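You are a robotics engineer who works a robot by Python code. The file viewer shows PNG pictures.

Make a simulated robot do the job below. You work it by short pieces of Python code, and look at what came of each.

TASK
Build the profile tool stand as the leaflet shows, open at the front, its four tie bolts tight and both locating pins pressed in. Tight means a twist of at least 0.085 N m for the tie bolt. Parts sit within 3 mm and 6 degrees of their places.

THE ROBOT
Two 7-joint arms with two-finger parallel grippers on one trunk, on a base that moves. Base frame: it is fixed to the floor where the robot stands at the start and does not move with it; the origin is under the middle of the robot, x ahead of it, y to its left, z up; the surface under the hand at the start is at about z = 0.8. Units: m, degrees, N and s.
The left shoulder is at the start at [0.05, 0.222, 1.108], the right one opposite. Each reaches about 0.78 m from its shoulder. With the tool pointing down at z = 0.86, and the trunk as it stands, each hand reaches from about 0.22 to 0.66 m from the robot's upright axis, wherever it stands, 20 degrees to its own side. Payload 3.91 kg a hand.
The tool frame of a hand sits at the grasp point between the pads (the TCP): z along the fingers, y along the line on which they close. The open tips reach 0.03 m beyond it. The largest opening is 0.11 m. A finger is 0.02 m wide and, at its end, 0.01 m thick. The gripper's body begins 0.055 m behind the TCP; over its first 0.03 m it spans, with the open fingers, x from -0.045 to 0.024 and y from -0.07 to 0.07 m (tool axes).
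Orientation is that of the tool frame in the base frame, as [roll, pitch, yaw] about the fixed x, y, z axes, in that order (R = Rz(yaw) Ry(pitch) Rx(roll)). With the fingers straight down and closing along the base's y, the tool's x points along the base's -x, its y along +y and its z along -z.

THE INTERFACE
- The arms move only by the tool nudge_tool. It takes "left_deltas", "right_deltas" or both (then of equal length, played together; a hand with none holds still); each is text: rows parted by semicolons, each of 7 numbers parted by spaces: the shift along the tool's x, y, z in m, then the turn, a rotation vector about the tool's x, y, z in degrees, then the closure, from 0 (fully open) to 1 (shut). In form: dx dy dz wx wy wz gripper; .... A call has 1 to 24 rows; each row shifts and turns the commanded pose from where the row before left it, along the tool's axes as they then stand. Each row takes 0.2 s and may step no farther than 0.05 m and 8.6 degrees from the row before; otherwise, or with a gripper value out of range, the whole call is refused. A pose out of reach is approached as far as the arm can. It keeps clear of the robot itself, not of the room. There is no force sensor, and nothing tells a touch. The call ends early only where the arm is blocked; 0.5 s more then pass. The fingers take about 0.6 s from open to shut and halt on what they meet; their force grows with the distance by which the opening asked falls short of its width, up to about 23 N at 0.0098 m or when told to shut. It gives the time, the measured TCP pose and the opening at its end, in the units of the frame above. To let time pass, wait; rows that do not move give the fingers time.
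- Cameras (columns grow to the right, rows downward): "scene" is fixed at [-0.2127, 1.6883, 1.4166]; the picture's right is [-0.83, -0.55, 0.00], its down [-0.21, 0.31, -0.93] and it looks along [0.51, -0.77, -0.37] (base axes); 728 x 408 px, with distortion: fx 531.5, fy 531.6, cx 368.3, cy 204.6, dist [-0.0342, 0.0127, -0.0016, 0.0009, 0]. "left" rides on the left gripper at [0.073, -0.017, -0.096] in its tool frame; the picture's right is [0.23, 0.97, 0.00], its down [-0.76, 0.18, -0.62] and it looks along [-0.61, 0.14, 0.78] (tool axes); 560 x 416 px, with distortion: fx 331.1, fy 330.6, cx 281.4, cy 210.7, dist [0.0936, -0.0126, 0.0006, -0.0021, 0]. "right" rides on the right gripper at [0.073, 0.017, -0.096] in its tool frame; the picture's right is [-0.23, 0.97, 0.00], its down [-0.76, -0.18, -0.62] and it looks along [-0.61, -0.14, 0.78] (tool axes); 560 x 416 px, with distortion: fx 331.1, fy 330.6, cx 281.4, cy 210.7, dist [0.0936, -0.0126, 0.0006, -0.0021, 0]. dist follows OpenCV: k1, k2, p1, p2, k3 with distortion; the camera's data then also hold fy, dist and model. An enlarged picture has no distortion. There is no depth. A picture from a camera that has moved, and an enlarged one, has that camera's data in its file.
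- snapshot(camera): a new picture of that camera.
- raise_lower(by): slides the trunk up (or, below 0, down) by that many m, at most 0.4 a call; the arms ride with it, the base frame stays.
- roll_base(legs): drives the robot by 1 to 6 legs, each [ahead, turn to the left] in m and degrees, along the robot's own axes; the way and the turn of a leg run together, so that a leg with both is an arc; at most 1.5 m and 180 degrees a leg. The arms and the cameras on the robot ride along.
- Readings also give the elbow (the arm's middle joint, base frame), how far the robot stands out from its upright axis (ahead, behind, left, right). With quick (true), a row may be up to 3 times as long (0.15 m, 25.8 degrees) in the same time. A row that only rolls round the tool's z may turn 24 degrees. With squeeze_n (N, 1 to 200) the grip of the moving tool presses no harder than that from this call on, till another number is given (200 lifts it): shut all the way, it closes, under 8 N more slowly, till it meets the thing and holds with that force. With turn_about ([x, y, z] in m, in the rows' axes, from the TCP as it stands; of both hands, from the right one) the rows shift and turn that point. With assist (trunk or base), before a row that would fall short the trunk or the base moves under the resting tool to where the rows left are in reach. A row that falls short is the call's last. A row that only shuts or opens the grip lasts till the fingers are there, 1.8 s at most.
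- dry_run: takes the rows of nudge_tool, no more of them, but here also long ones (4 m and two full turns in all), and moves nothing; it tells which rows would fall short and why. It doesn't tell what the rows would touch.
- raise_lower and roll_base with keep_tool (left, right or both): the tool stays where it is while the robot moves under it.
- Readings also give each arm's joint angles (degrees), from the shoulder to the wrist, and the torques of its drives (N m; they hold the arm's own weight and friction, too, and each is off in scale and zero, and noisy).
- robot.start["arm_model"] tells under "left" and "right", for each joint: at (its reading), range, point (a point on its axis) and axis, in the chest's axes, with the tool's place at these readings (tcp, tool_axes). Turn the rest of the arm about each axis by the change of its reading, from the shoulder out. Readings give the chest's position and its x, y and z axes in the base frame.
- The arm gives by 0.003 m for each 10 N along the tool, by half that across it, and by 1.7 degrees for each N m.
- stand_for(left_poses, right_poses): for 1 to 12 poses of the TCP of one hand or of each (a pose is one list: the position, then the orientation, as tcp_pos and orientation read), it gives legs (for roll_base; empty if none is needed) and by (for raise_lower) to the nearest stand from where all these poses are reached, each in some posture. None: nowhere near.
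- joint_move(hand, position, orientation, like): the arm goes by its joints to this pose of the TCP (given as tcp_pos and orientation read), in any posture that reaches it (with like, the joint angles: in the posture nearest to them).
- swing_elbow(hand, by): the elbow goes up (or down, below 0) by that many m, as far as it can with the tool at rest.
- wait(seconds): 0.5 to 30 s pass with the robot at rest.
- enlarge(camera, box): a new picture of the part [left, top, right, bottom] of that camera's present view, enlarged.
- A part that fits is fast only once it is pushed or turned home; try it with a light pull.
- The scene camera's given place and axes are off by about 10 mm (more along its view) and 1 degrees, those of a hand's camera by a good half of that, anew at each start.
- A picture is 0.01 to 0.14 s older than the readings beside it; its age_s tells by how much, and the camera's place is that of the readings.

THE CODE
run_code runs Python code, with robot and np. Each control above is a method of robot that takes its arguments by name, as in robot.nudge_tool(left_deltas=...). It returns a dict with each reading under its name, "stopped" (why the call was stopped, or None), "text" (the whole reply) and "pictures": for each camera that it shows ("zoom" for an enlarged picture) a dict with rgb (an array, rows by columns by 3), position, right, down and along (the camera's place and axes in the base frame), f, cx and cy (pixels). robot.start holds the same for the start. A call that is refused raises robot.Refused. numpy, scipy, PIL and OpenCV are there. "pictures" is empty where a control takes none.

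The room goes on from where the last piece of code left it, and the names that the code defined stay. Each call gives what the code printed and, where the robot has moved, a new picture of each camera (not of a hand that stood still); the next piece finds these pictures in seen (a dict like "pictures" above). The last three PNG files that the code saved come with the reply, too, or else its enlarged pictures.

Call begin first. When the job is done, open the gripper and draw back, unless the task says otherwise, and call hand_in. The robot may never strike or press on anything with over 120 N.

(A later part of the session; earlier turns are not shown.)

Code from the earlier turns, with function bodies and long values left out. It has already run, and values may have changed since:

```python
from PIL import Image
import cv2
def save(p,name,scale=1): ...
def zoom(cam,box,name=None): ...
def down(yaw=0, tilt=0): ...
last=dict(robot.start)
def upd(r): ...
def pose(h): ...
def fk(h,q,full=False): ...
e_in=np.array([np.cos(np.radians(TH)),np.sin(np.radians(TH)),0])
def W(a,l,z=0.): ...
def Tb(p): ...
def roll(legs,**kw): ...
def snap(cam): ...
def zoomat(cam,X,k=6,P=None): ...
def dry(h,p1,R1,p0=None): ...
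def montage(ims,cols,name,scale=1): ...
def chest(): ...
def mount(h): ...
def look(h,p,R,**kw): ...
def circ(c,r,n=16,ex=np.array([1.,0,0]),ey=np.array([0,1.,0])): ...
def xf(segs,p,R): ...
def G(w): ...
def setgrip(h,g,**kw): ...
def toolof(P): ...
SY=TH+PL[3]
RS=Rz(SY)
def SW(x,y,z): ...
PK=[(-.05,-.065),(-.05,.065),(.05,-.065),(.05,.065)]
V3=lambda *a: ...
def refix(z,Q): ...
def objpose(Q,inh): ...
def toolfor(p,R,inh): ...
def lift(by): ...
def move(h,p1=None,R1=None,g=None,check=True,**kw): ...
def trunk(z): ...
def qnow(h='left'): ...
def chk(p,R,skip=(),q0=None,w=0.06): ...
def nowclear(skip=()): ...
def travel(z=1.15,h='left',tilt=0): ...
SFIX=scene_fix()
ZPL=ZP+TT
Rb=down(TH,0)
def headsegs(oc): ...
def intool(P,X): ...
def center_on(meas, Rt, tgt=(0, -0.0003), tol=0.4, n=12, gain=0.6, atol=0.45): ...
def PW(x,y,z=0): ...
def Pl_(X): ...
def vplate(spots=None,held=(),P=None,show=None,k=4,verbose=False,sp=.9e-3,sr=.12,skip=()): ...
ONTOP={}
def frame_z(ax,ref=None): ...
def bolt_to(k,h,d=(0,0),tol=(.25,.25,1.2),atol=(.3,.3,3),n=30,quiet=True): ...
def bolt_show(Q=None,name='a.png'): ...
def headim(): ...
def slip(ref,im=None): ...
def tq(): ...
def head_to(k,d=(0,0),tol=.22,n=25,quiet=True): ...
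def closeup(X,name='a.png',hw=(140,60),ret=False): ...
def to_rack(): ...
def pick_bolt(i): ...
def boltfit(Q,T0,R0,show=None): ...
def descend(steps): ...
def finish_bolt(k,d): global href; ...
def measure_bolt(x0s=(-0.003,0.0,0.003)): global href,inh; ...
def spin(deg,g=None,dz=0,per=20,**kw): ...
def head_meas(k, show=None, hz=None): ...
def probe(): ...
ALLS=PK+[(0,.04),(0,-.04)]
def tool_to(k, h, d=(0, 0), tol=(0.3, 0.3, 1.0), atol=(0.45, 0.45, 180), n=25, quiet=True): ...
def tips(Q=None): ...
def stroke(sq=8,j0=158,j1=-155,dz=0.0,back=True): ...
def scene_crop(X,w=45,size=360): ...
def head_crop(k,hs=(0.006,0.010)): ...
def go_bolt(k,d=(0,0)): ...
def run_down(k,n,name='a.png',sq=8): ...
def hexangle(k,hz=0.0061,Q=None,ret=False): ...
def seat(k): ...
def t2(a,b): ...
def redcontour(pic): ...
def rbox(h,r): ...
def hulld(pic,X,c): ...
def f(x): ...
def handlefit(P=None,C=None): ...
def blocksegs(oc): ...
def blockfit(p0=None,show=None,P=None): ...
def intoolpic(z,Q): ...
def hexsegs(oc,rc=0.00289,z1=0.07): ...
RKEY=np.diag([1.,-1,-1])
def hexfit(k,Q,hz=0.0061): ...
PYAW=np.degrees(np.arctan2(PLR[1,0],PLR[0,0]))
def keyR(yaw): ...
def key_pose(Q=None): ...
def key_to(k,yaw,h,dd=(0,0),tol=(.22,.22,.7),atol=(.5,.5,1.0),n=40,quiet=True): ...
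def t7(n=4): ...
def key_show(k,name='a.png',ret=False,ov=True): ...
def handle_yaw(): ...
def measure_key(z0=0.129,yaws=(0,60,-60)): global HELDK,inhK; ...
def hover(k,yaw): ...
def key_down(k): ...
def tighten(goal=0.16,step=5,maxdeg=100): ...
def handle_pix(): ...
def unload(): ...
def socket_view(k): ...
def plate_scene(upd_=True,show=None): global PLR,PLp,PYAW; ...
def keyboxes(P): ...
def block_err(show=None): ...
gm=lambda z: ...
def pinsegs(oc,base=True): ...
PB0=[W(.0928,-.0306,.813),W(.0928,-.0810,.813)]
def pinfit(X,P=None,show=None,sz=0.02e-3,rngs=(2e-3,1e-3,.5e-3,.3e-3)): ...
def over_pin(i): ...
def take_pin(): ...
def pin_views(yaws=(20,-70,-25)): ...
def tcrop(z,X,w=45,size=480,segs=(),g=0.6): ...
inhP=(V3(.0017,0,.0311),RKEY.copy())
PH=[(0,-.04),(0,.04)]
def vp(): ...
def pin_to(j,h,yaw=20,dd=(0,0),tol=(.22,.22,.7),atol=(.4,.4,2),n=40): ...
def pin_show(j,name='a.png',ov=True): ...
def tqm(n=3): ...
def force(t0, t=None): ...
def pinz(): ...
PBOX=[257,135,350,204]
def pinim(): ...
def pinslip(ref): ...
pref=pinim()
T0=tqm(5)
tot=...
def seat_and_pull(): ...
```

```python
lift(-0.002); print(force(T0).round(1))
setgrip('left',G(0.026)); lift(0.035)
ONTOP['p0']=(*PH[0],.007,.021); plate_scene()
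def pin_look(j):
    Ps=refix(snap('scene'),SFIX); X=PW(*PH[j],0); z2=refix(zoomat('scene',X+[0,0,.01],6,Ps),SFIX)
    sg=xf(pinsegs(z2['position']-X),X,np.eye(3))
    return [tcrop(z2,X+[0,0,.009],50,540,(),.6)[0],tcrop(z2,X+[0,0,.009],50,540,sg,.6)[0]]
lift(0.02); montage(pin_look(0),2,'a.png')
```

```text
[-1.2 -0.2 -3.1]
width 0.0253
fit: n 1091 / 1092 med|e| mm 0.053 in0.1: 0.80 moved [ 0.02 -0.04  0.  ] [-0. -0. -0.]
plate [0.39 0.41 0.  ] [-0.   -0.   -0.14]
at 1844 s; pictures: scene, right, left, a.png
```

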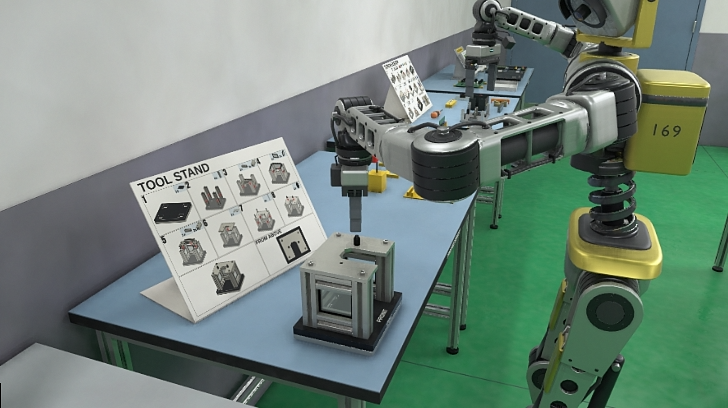

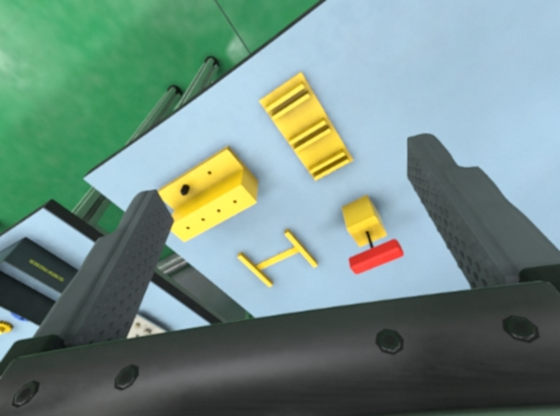

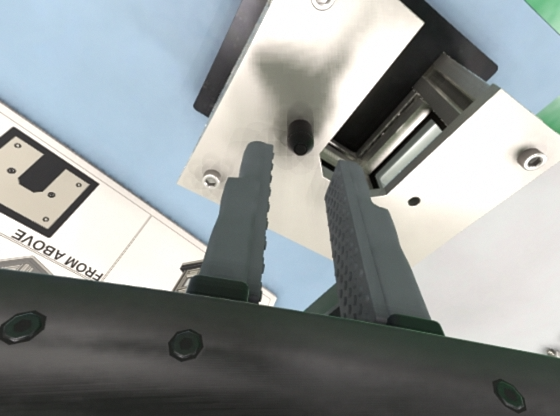

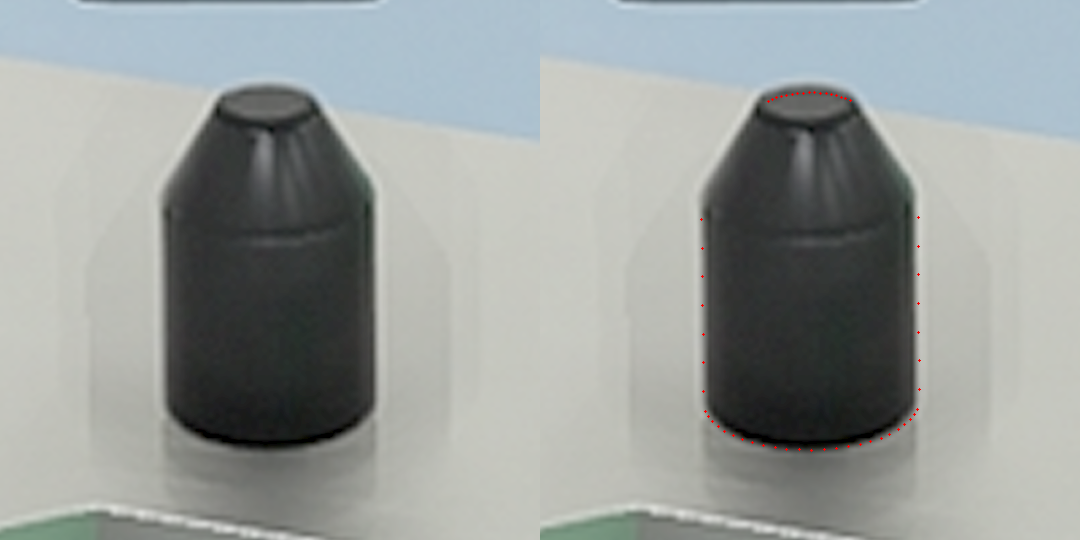

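```python
PINH=0.020
to_rack()
PB0[1]=W(.0915,-.0810,.8145)
move('left',W(.07,-.07,1.03),Rb,verbose=False); trunk(1.125)
over_pin(1)
```

```text
base [-0.3399  0.5715] hd -86.4 reading [-0.0643, 0.5718, -72.8]
base [-0.3186  0.2172] hd -86.6 reading [0.045, 0.2327, -73.0]
base [-0.3191  0.2171] hd -61.9 reading [0.046, 0.2361, -48.3]
width 0.0253
3 [ 0.4809 -0.4391 62.701 ] [ 0.0915 -0.0815  0.8145]
[-0.8714 -0.4146 44.8676] [ 0.0922 -0.0795  0.8145]
[-0.4069 -0.4696 32.1754] [ 0.0916 -0.0819  0.8145] [0.0423, 0.2346, 1.0936]
at 1864 s; pictures: scene, right, left, b.png, a.png
```

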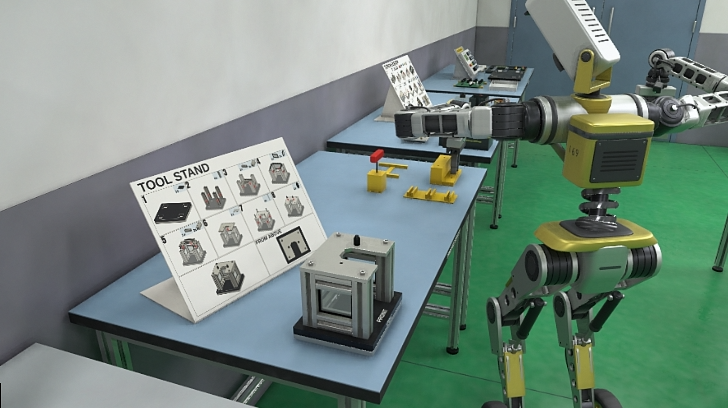

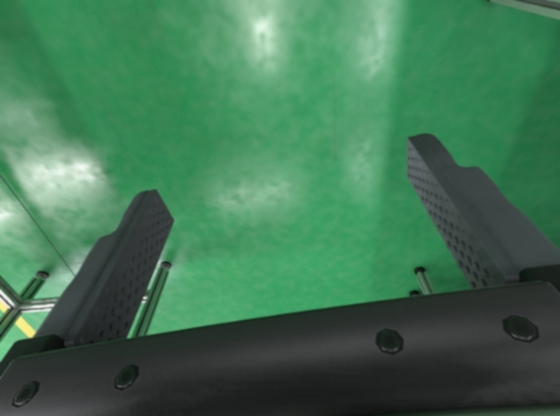

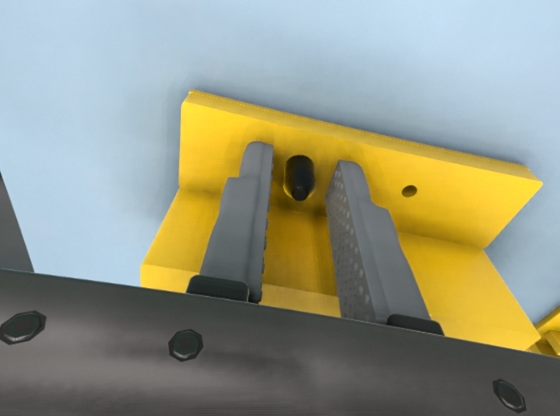

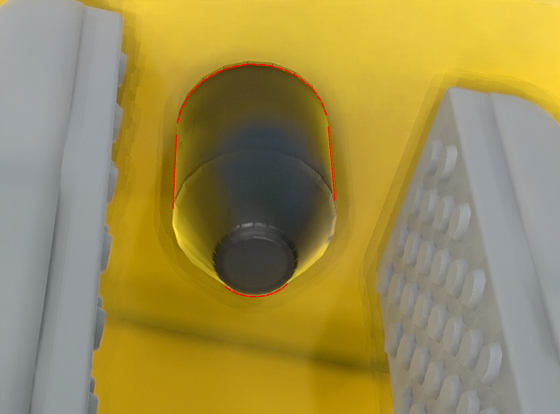

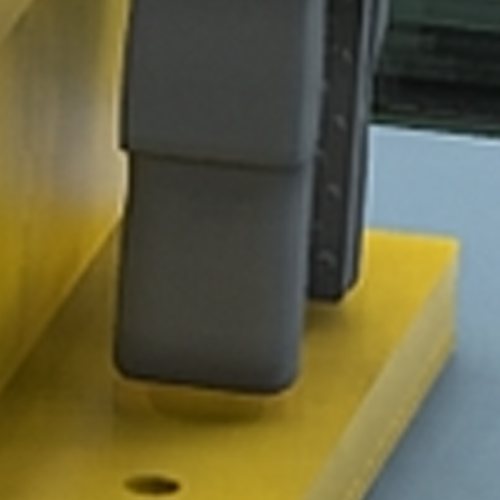

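```python
take_pin(); plate_scene()
HELDP=[(V3(0,0,.026),np.eye(3),[.008,.007,.015])]
def pin_views(yaws=(20,-70)):
    V_=[]
    for yaw in yaws:
        move('left',SW(0.015,0.025,ZPL+0.072),down(SY+yaw,0),verbose=False)
        Q=vplate(spots=ALLS,held=HELDP,verbose=True); tp,tR=toolof(Q); T=tp+tR@[0,0,0.03]
        Ps=refix(snap('scene'),SFIX); z=refix(zoomat('scene',T,6,Ps),SFIX); V_.append(intoolpic(z,Q))
    return V_
PV=pin_views((-70,20))
p0=V3(0,0,.032); sg=xf(circ(V3(0,0,0),.0065,24)+circ(V3(0,0,-.0064),.00295,12),p0,RKEY)
montage([tcrop(z,V3(0,0,.03),45,540,sg)[0] for z in PV],2,'a.png')
```

```text
width 0.0166
width 0.0118
0.0118
base [-0.3178  0.218 ] hd -86.9 reading [0.0446, 0.2395, -73.3]
base [-0.3384  0.5679] hd -86.8 reading [-0.0581, 0.5679, -73.2]
base [-0.3384  0.5676] hd -1.4 reading [-0.0587, 0.5675, 12.2]
0.0118 [  85.    55.7  -71.2  108.1   92.1 -105.    51.9]
fit: n 1103 / 1104 med|e| mm 0.047 in0.1: 0.82 moved [ 0.01 -0.02  0.  ] [-0. -0. -0.]
plate [0.39 0.39 0.  ] [-0.   -0.   -0.14]
fit: n 233 / 234 med|e| mm 0.015 in0.1: 0.97 moved [-0.7  -0.53 -1.12] [-0.14  0.03  0.04]
fit: n 159 / 164 med|e| mm 0.012 in0.1: 0.97 moved [ 0.13 -0.96 -0.81] [-0.08  0.    0.04]
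at 1885 s; pictures: scene, right, left, a.png
```

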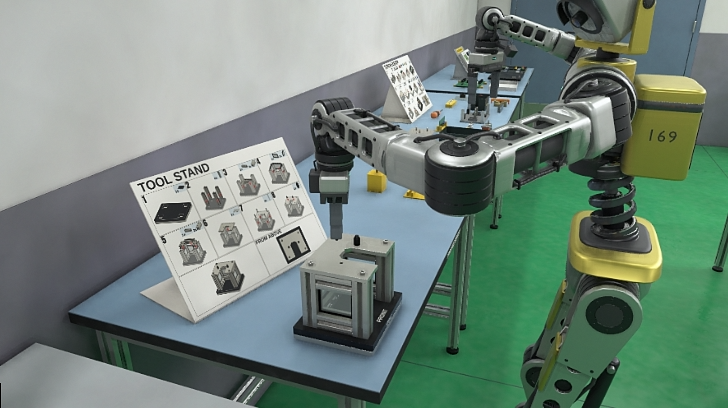

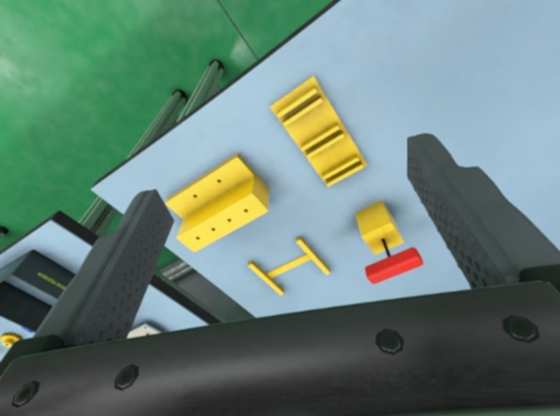

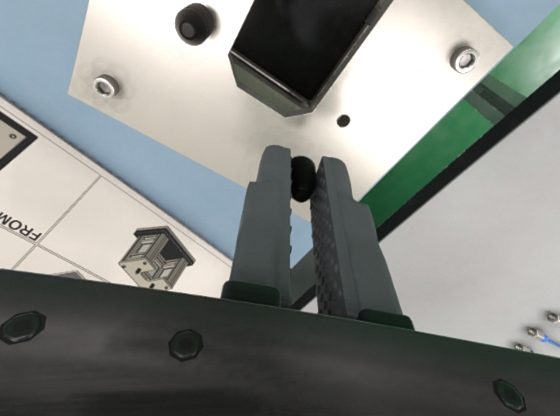

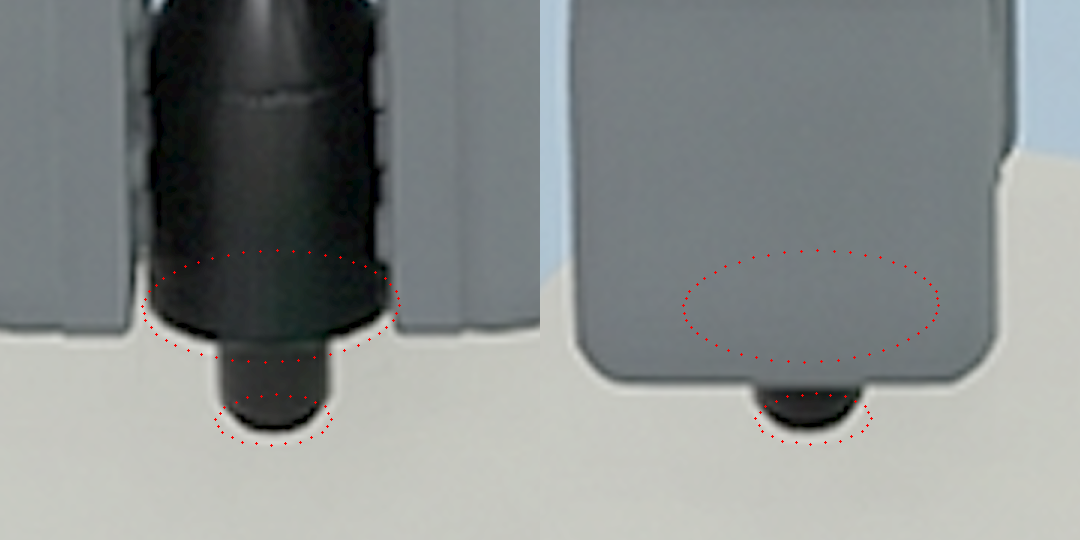

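```python
inhP=(V3(-.00025,0,.0309),RKEY.copy())
tpt,tRt=toolfor(PW(*PH[1],0.02),down(PYAW+20,0)@inhP[1],inhP); move('left',tpt,tRt)
pin_to(1,0.019,tol=(1,1,2),atol=(.5,.5,2)); lift(-0.008); pin_to(1,0.0100); pin_show(1); print(qnow(),last['chest position'])
```

```text
left at [0.3056 0.988  1.0013] err mm [ 0.9 -0.9 -0.8] deg [-0.06 -0.28 -0.13] w 0.0118
servo ok 1 [ 0.37 -0.96  1.16] [-0.02 -0.08 -0.1 ]
servo ok 21 [0.16 0.02 0.27] [-0.1  -0.02 -0.13]
pin [ 0.16 40.02 10.27] [-0.02  0.1 ]
[ 72.8  63.6 -74.4  99.1  82.5 -91.2  55.8] [-0.0585, 0.5692, 1.2166]
at 1896 s; pictures: scene, right, left, a.png
```

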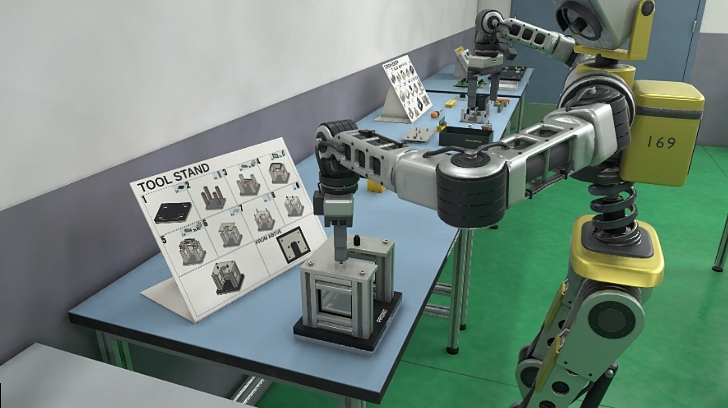

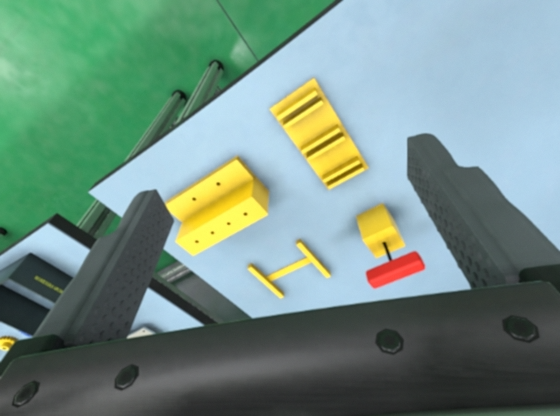

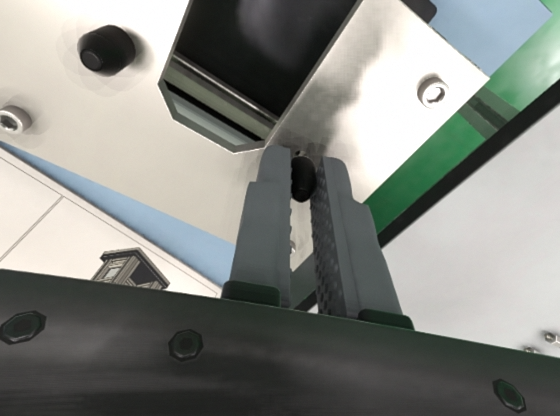

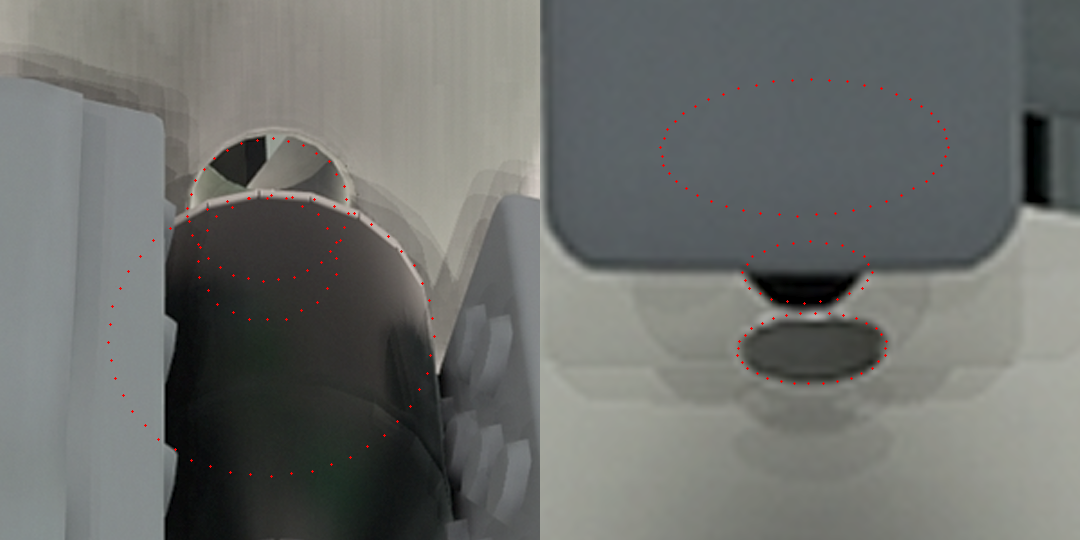

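```python
pref=pinim(); T0=tqm(5); tot=0
for i in range(11):
    lift(-0.002); tot+=2; F=force(T0); pz=pinz(); s=pinslip(pref); print(tot,pz.round(2),F.round(1),s)
    if F[2]>25 or pz[2]<0.3 or abs(s[1])>8 or (F[2]>7 and pz[2]>6.5): break
pin_show(1,ov=False)
```

```text
2 [-0.14 39.95  8.48] [-1.3  0.5  0.6] (0, 0, 0.99)
4 [-0.14 40.63  5.75] [-2.8 -0.4  1.4] (0, 0, 0.99)
6 [-0.1  40.1   6.51] [-3.3 -0.2  4.1] (0, 0, 0.99)
8 [-0.13 40.31  4.97] [-3.7 -0.2  6.8] (0, 0, 0.98)
10 [-0.12 40.32  4.61] [-4.   0.1  9.2] (0, 0, 0.98)
12 [-0.07 40.04  3.88] [-4.4  0.1 10.4] (0, 1, 0.96)
14 [ 0.23 40.16  1.11] [-3.1  0.7 10.2] (-1, 5, 0.91)
16 [ 0.47 40.24  0.2 ] [-2.7  1.1 11.7] (-1, 5, 0.91)
pin [ 0.47 40.24  0.2 ] [-0.29 -0.05]
at 1912 s; pictures: scene, right, left, a.png
```

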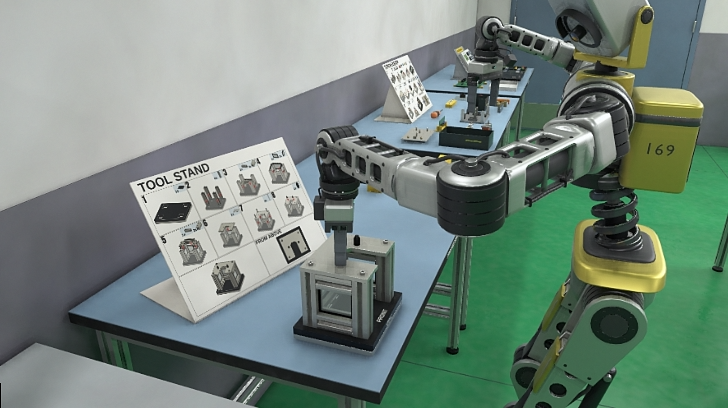

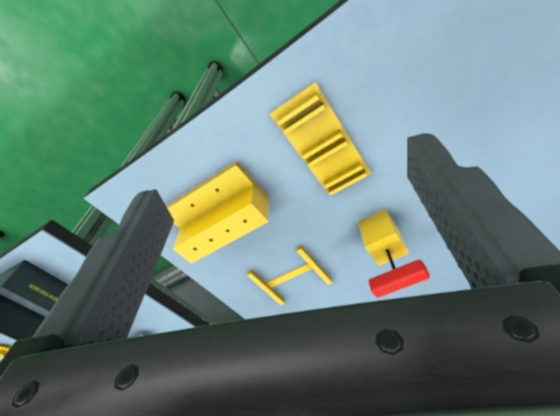

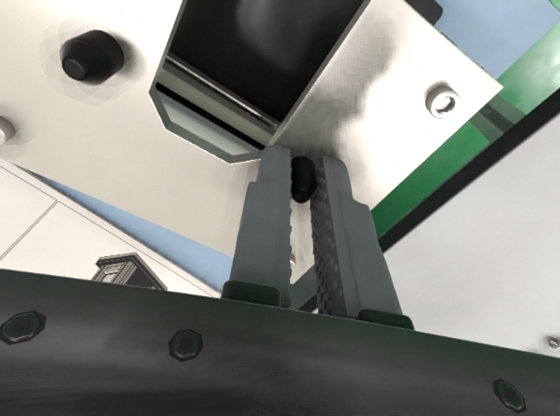

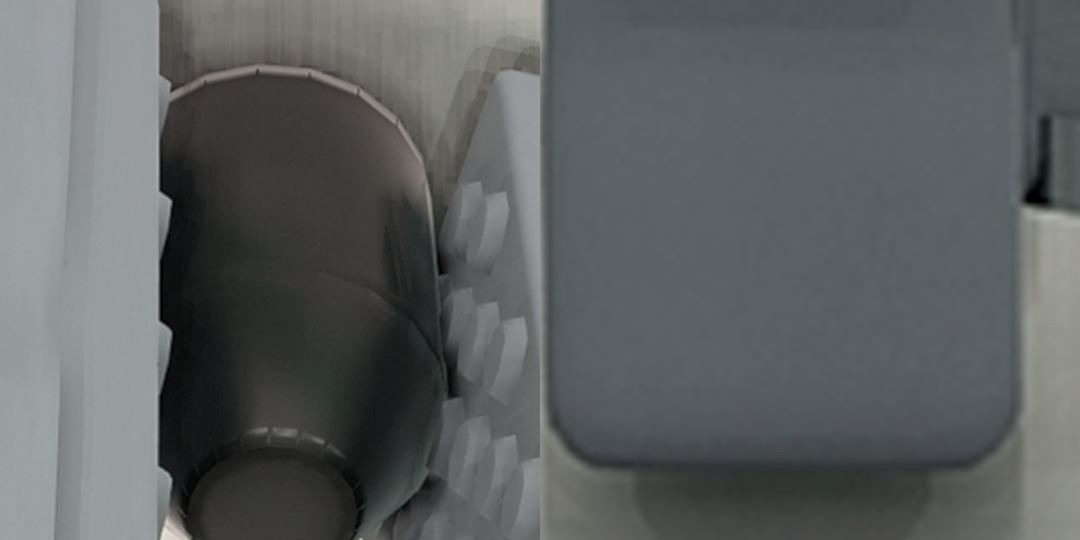

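```python
F,pz=seat_and_pull()
lift(-0.0015); setgrip('left',G(0.026)); lift(0.03); lift(0.025)
ONTOP['p1']=(*PH[1],.007,.021); plate_scene()
montage(pin_look(1)+pin_look(0),2,'a.png',0.9)
```

```text
press [ 0.46 40.25  0.13] [-3.2  1.4 14.7] (-1, 5, 0.91)
press [ 0.59 40.42 -1.56] [-2.9  1.4 14.9] (1, 16, 0.93)
ease [ 0.59 40.42 -1.57] [-2.5  0.8 10.8] (1, 16, 0.93)
ease [ 0.61 40.34 -1.49] [-1.7  0.4  5.2] (1, 16, 0.93)
ease [ 0.6  40.34 -1.48] [-0.1  0.3  2.5] (1, 16, 0.93)
ease [ 0.59 40.35 -1.47] [ 0.2  0.1 -0.1] (1, 16, 0.94)
ease [ 0.59 40.47 -1.56] [-0.3 -0.6 -5. ] (1, 16, 0.94)
width 0.0257
fit: n 951 / 952 med|e| mm 0.053 in0.1: 0.79 moved [0.03 0.03 0.  ] [-0.   -0.   -0.02]
plate [0.43 0.41 0.  ] [-0.   -0.   -0.16]
at 1926 s; pictures: scene, right, left, a.png
```

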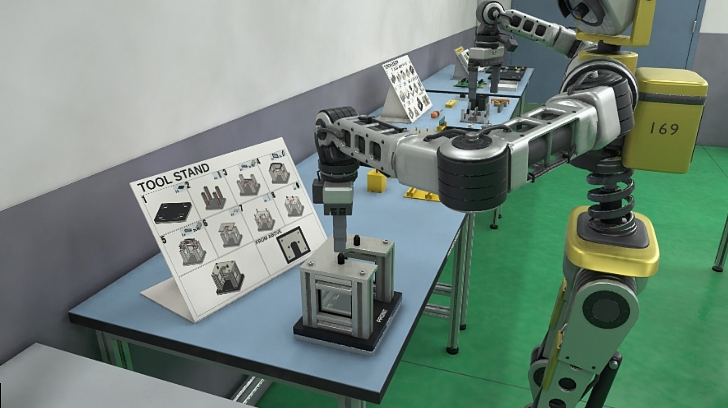

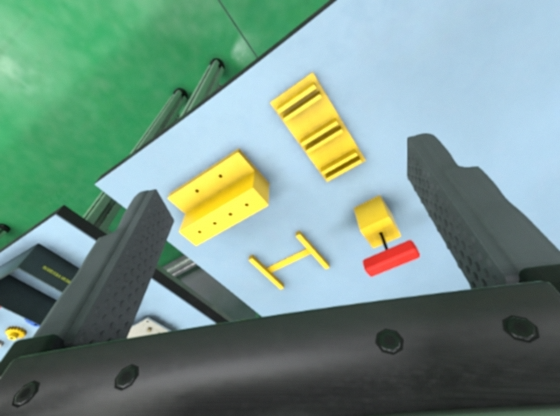

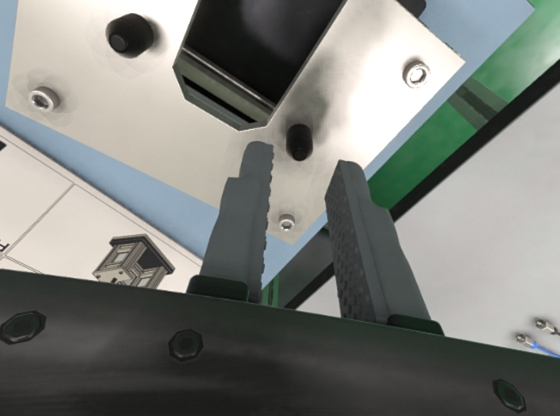

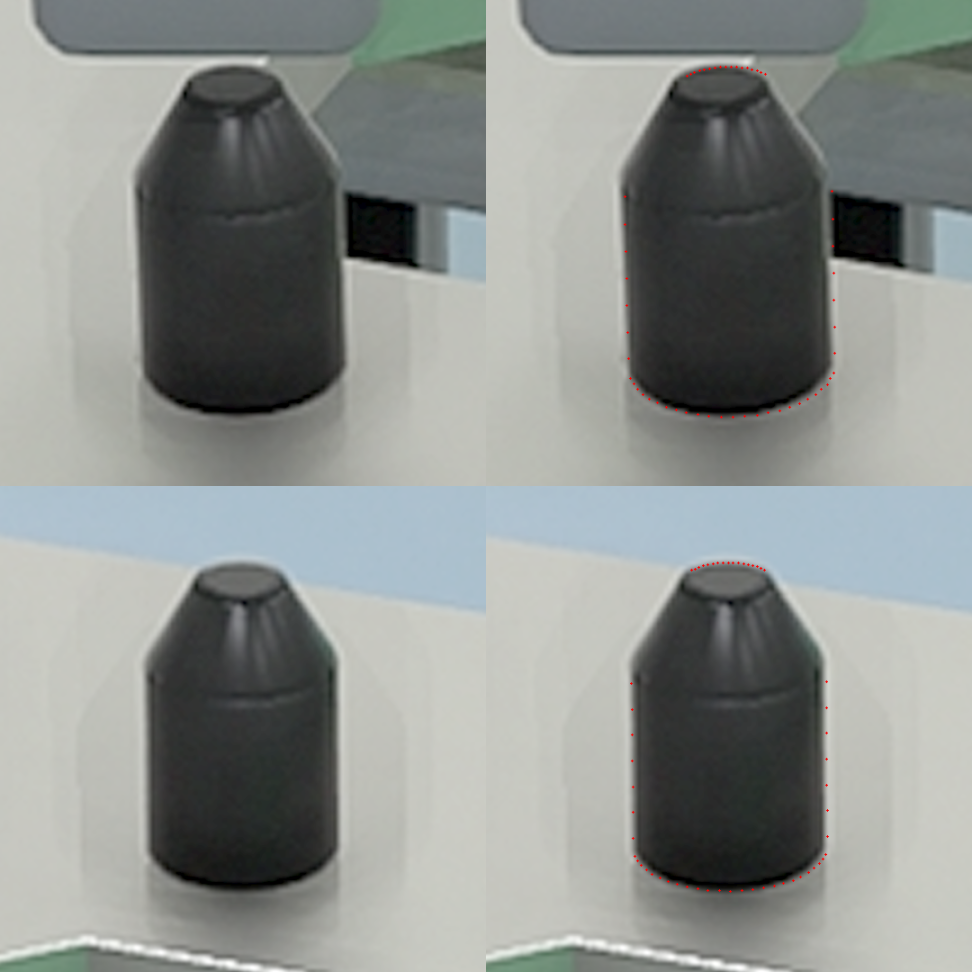

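```python
setgrip('left',0.0); travel(1.12); roll([[-0.17,0]])
Rv=down(SY,42); t,M=mount('left'); c=SW(-0.275,-0.01,ZPL+0.035); pv=c-Rv@t
print(Tb(pv)); chk(pv,Rv); print(dry('left',pv,Rv))
```

```text
width 0.1099
base [-0.5115  0.5732] hd -1.4 reading [-0.2273, 0.533, 12.2]
[-0.0483  0.8605  0.9651]
ik [ 52.  73. -77. 122.  28. -55.  70.] err 0.0 margin 22.0 (np.float64(0.067), 'stand', 'fing')
every row is in reach
at 1931 s; pictures: scene, right, left
```

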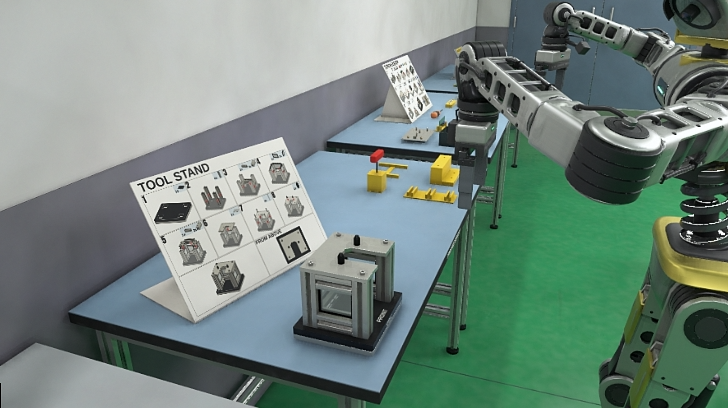

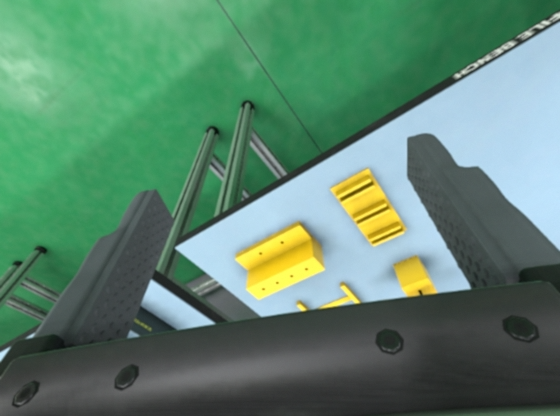

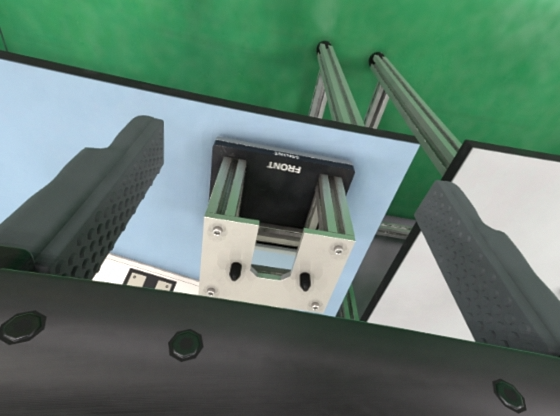

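```python
move('left',pv+[0,0,0.10]-0.02*e_in,Rv,verbose=False)
P=look('left',pv,Rv)
rot=lambda z: np.ascontiguousarray(np.asarray(z['rgb']).astype(np.uint8)[::-1,::-1])
ims=[rot(zoomat('left',PW(x,y,.006),6,P)) for x,y in ((0,.045),(0,-.045),PK[1],PK[0])]
montage(ims,2,'a.png')
Image.fromarray(cv2.resize(rot(P),None,fx=2,fy=2,interpolation=cv2.INTER_CUBIC)).save('b.png')
save(zoom('scene',[255,215,455,360]),'c.png',1.6); nowclear()
```

```text
left at [0.1513 0.9216 0.9652] err mm [-2.7 -1.   0.1] deg [-0.02 -0.21  0.08] w 0.1099
q [ 54.6  73.5 -79.6 122.5  27.7 -54.5  70.7] (np.float64(0.068), 'stand', 'fing')
at 1934 s; pictures: scene, left, a.png, b.png, c.png
```

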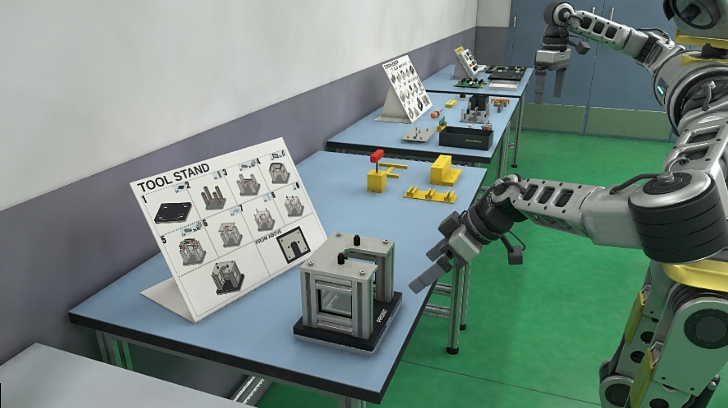

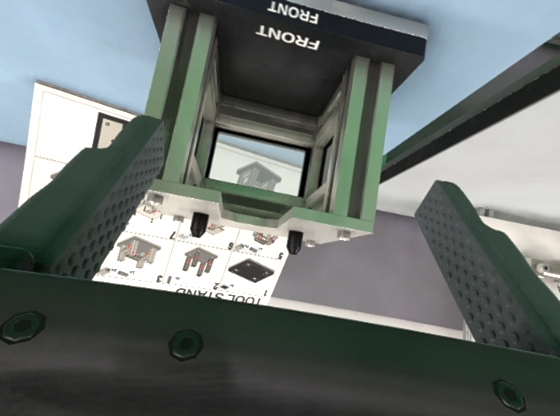

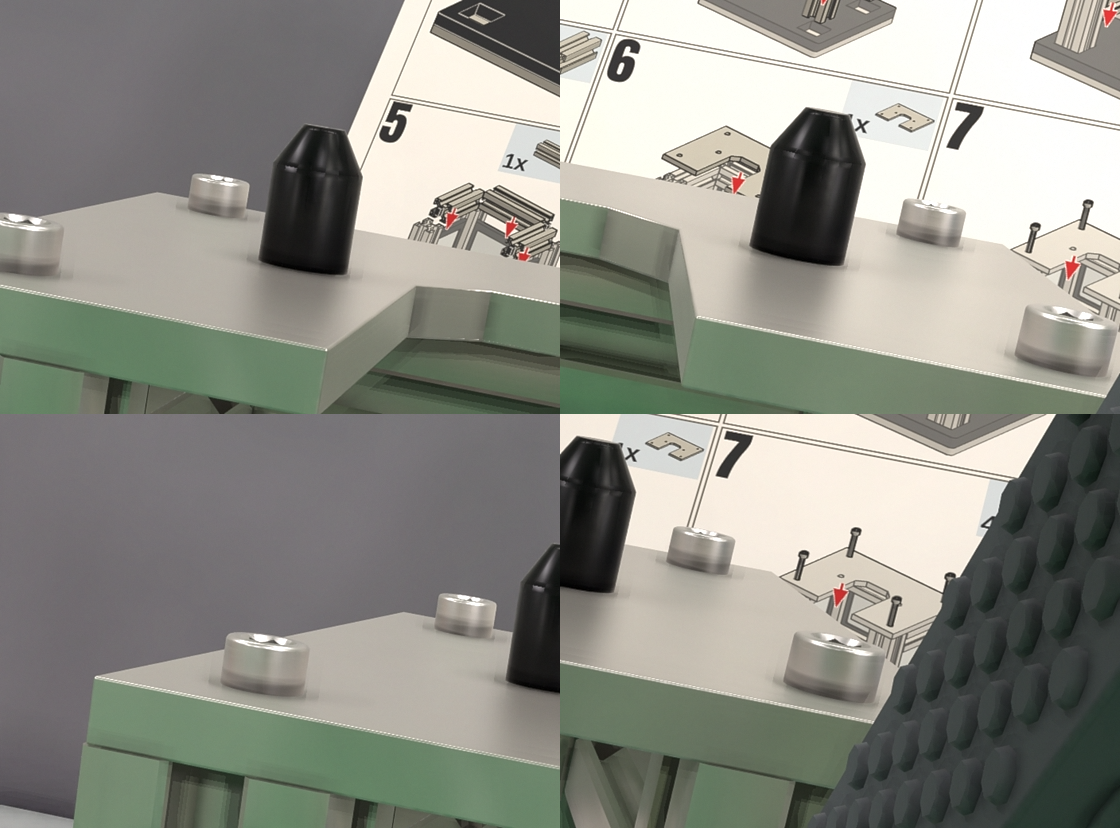

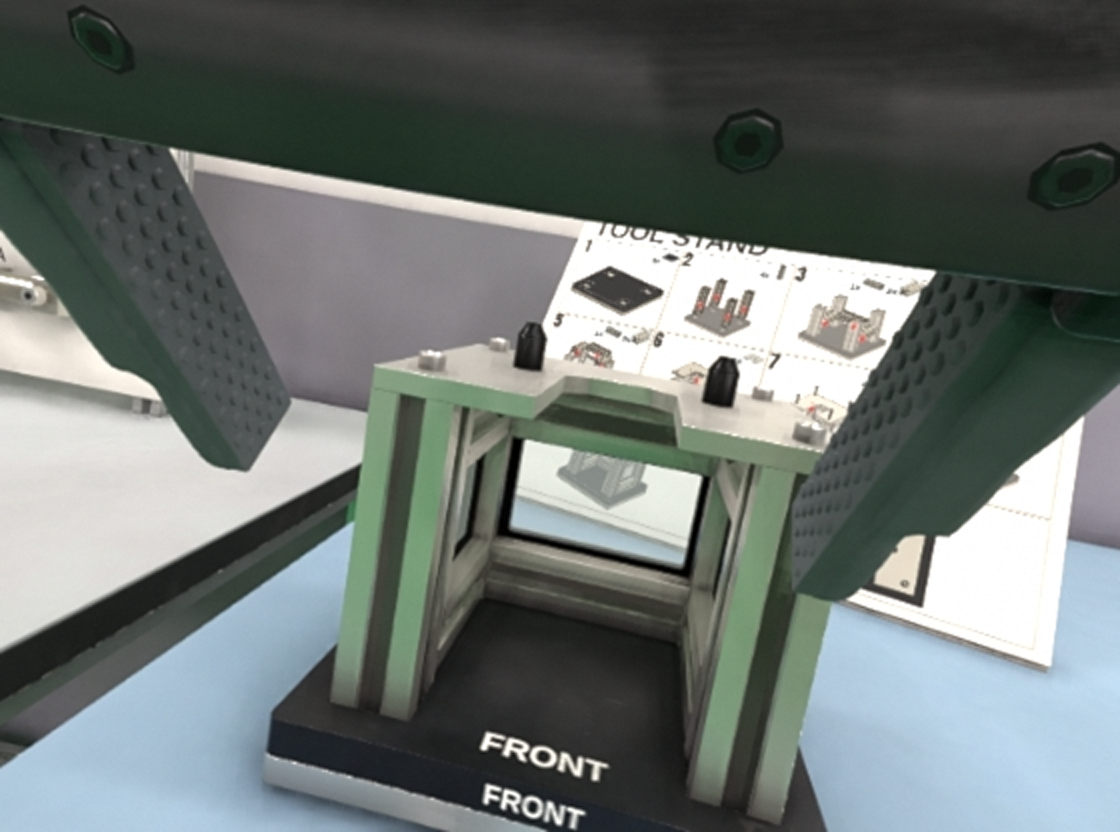

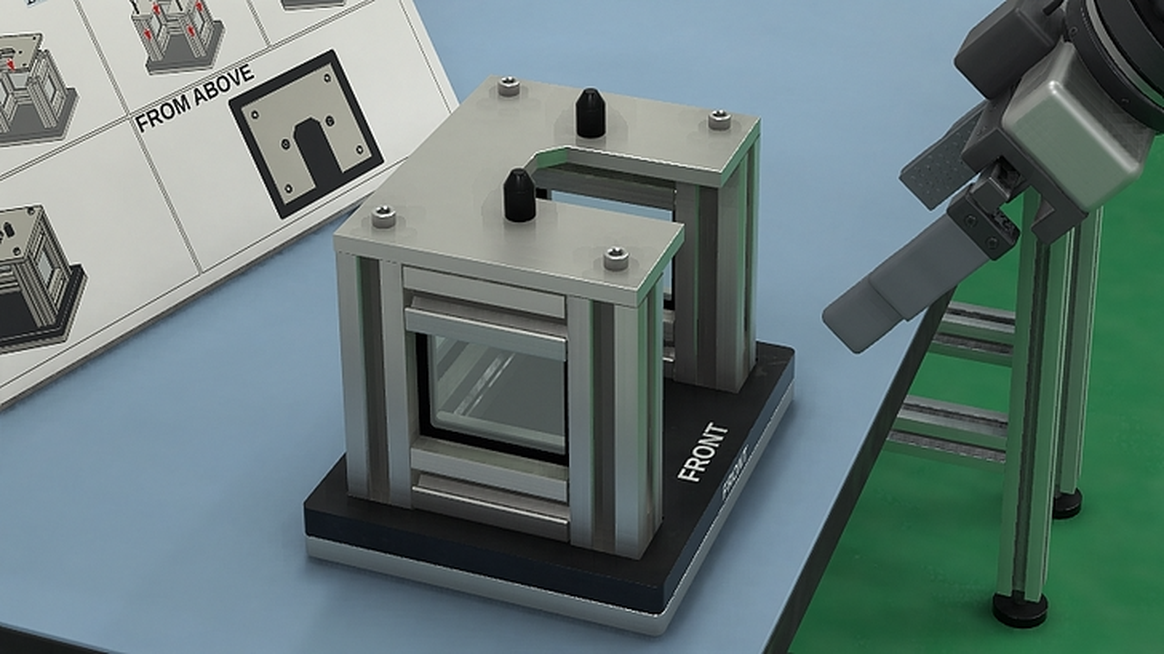

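```python
move('left',pv+[0,0,0.11]-0.03*e_in,Rv,verbose=False)
travel(1.12); upd(robot.wait(seconds=3))
plate_scene(False); print(last['left_width'],last['right_width'],Tb(pose('left')[0]),Tb(pose('right')[0]))
save(zoom('scene',[120,125,500,375]),'c.png',1.7)
```

```text
fit: n 1015 / 1016 med|e| mm 0.049 in0.1: 0.84 moved [-0.   -0.03  0.  ] [-0.   -0.    0.01]
plate [0.42 0.38 0.  ] [-0.   -0.   -0.15]
0.1099 0.1098 [-0.1056  0.8296  1.1183] [-0.1934  0.1625  1.164 ]
at 1941 s; pictures: scene, left, c.png
```

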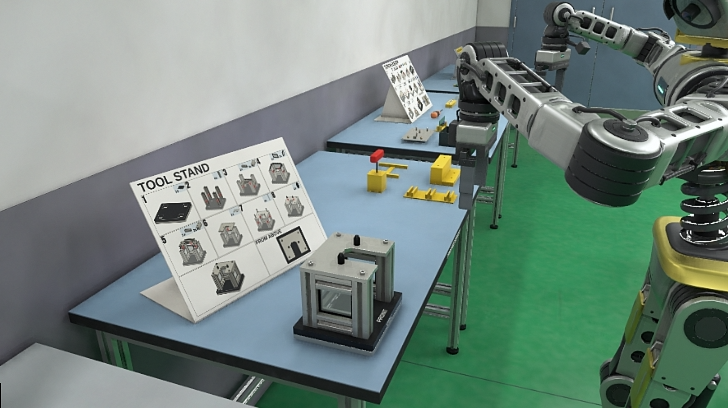

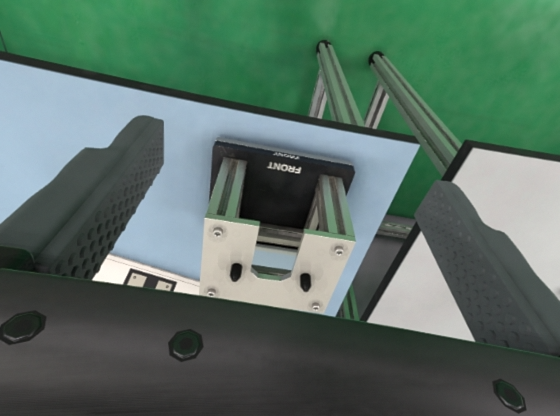

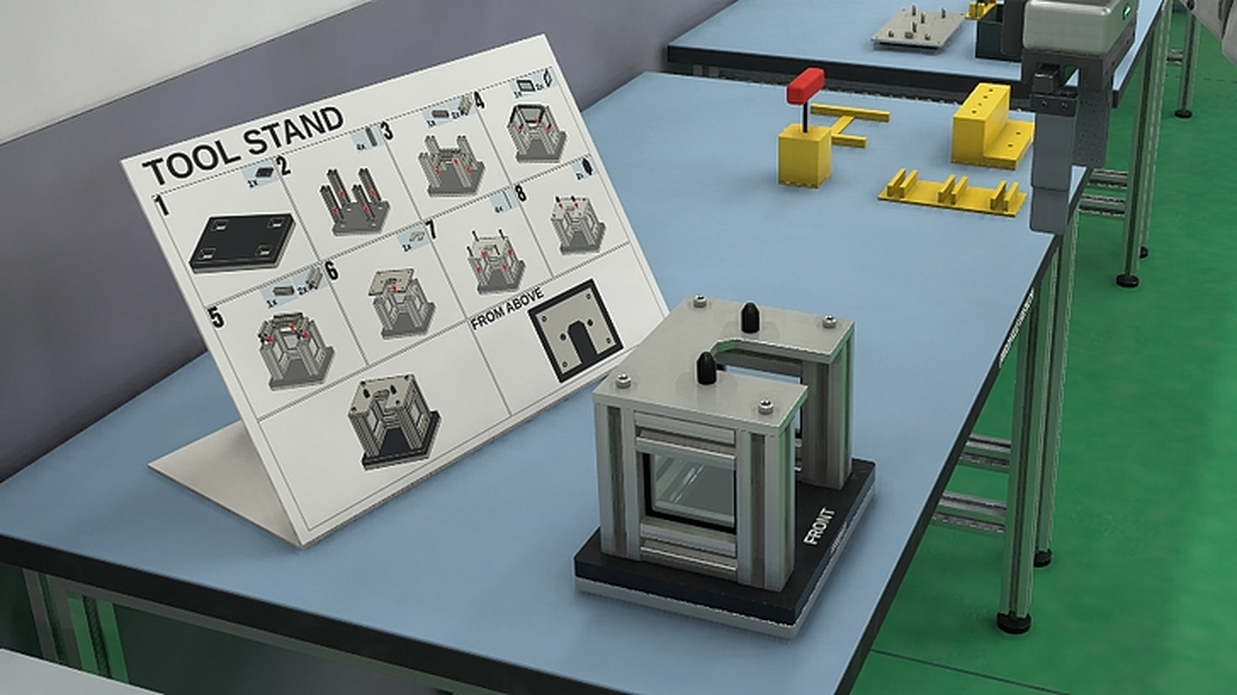

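Request:
hand_in()

```text
Handed in.
```

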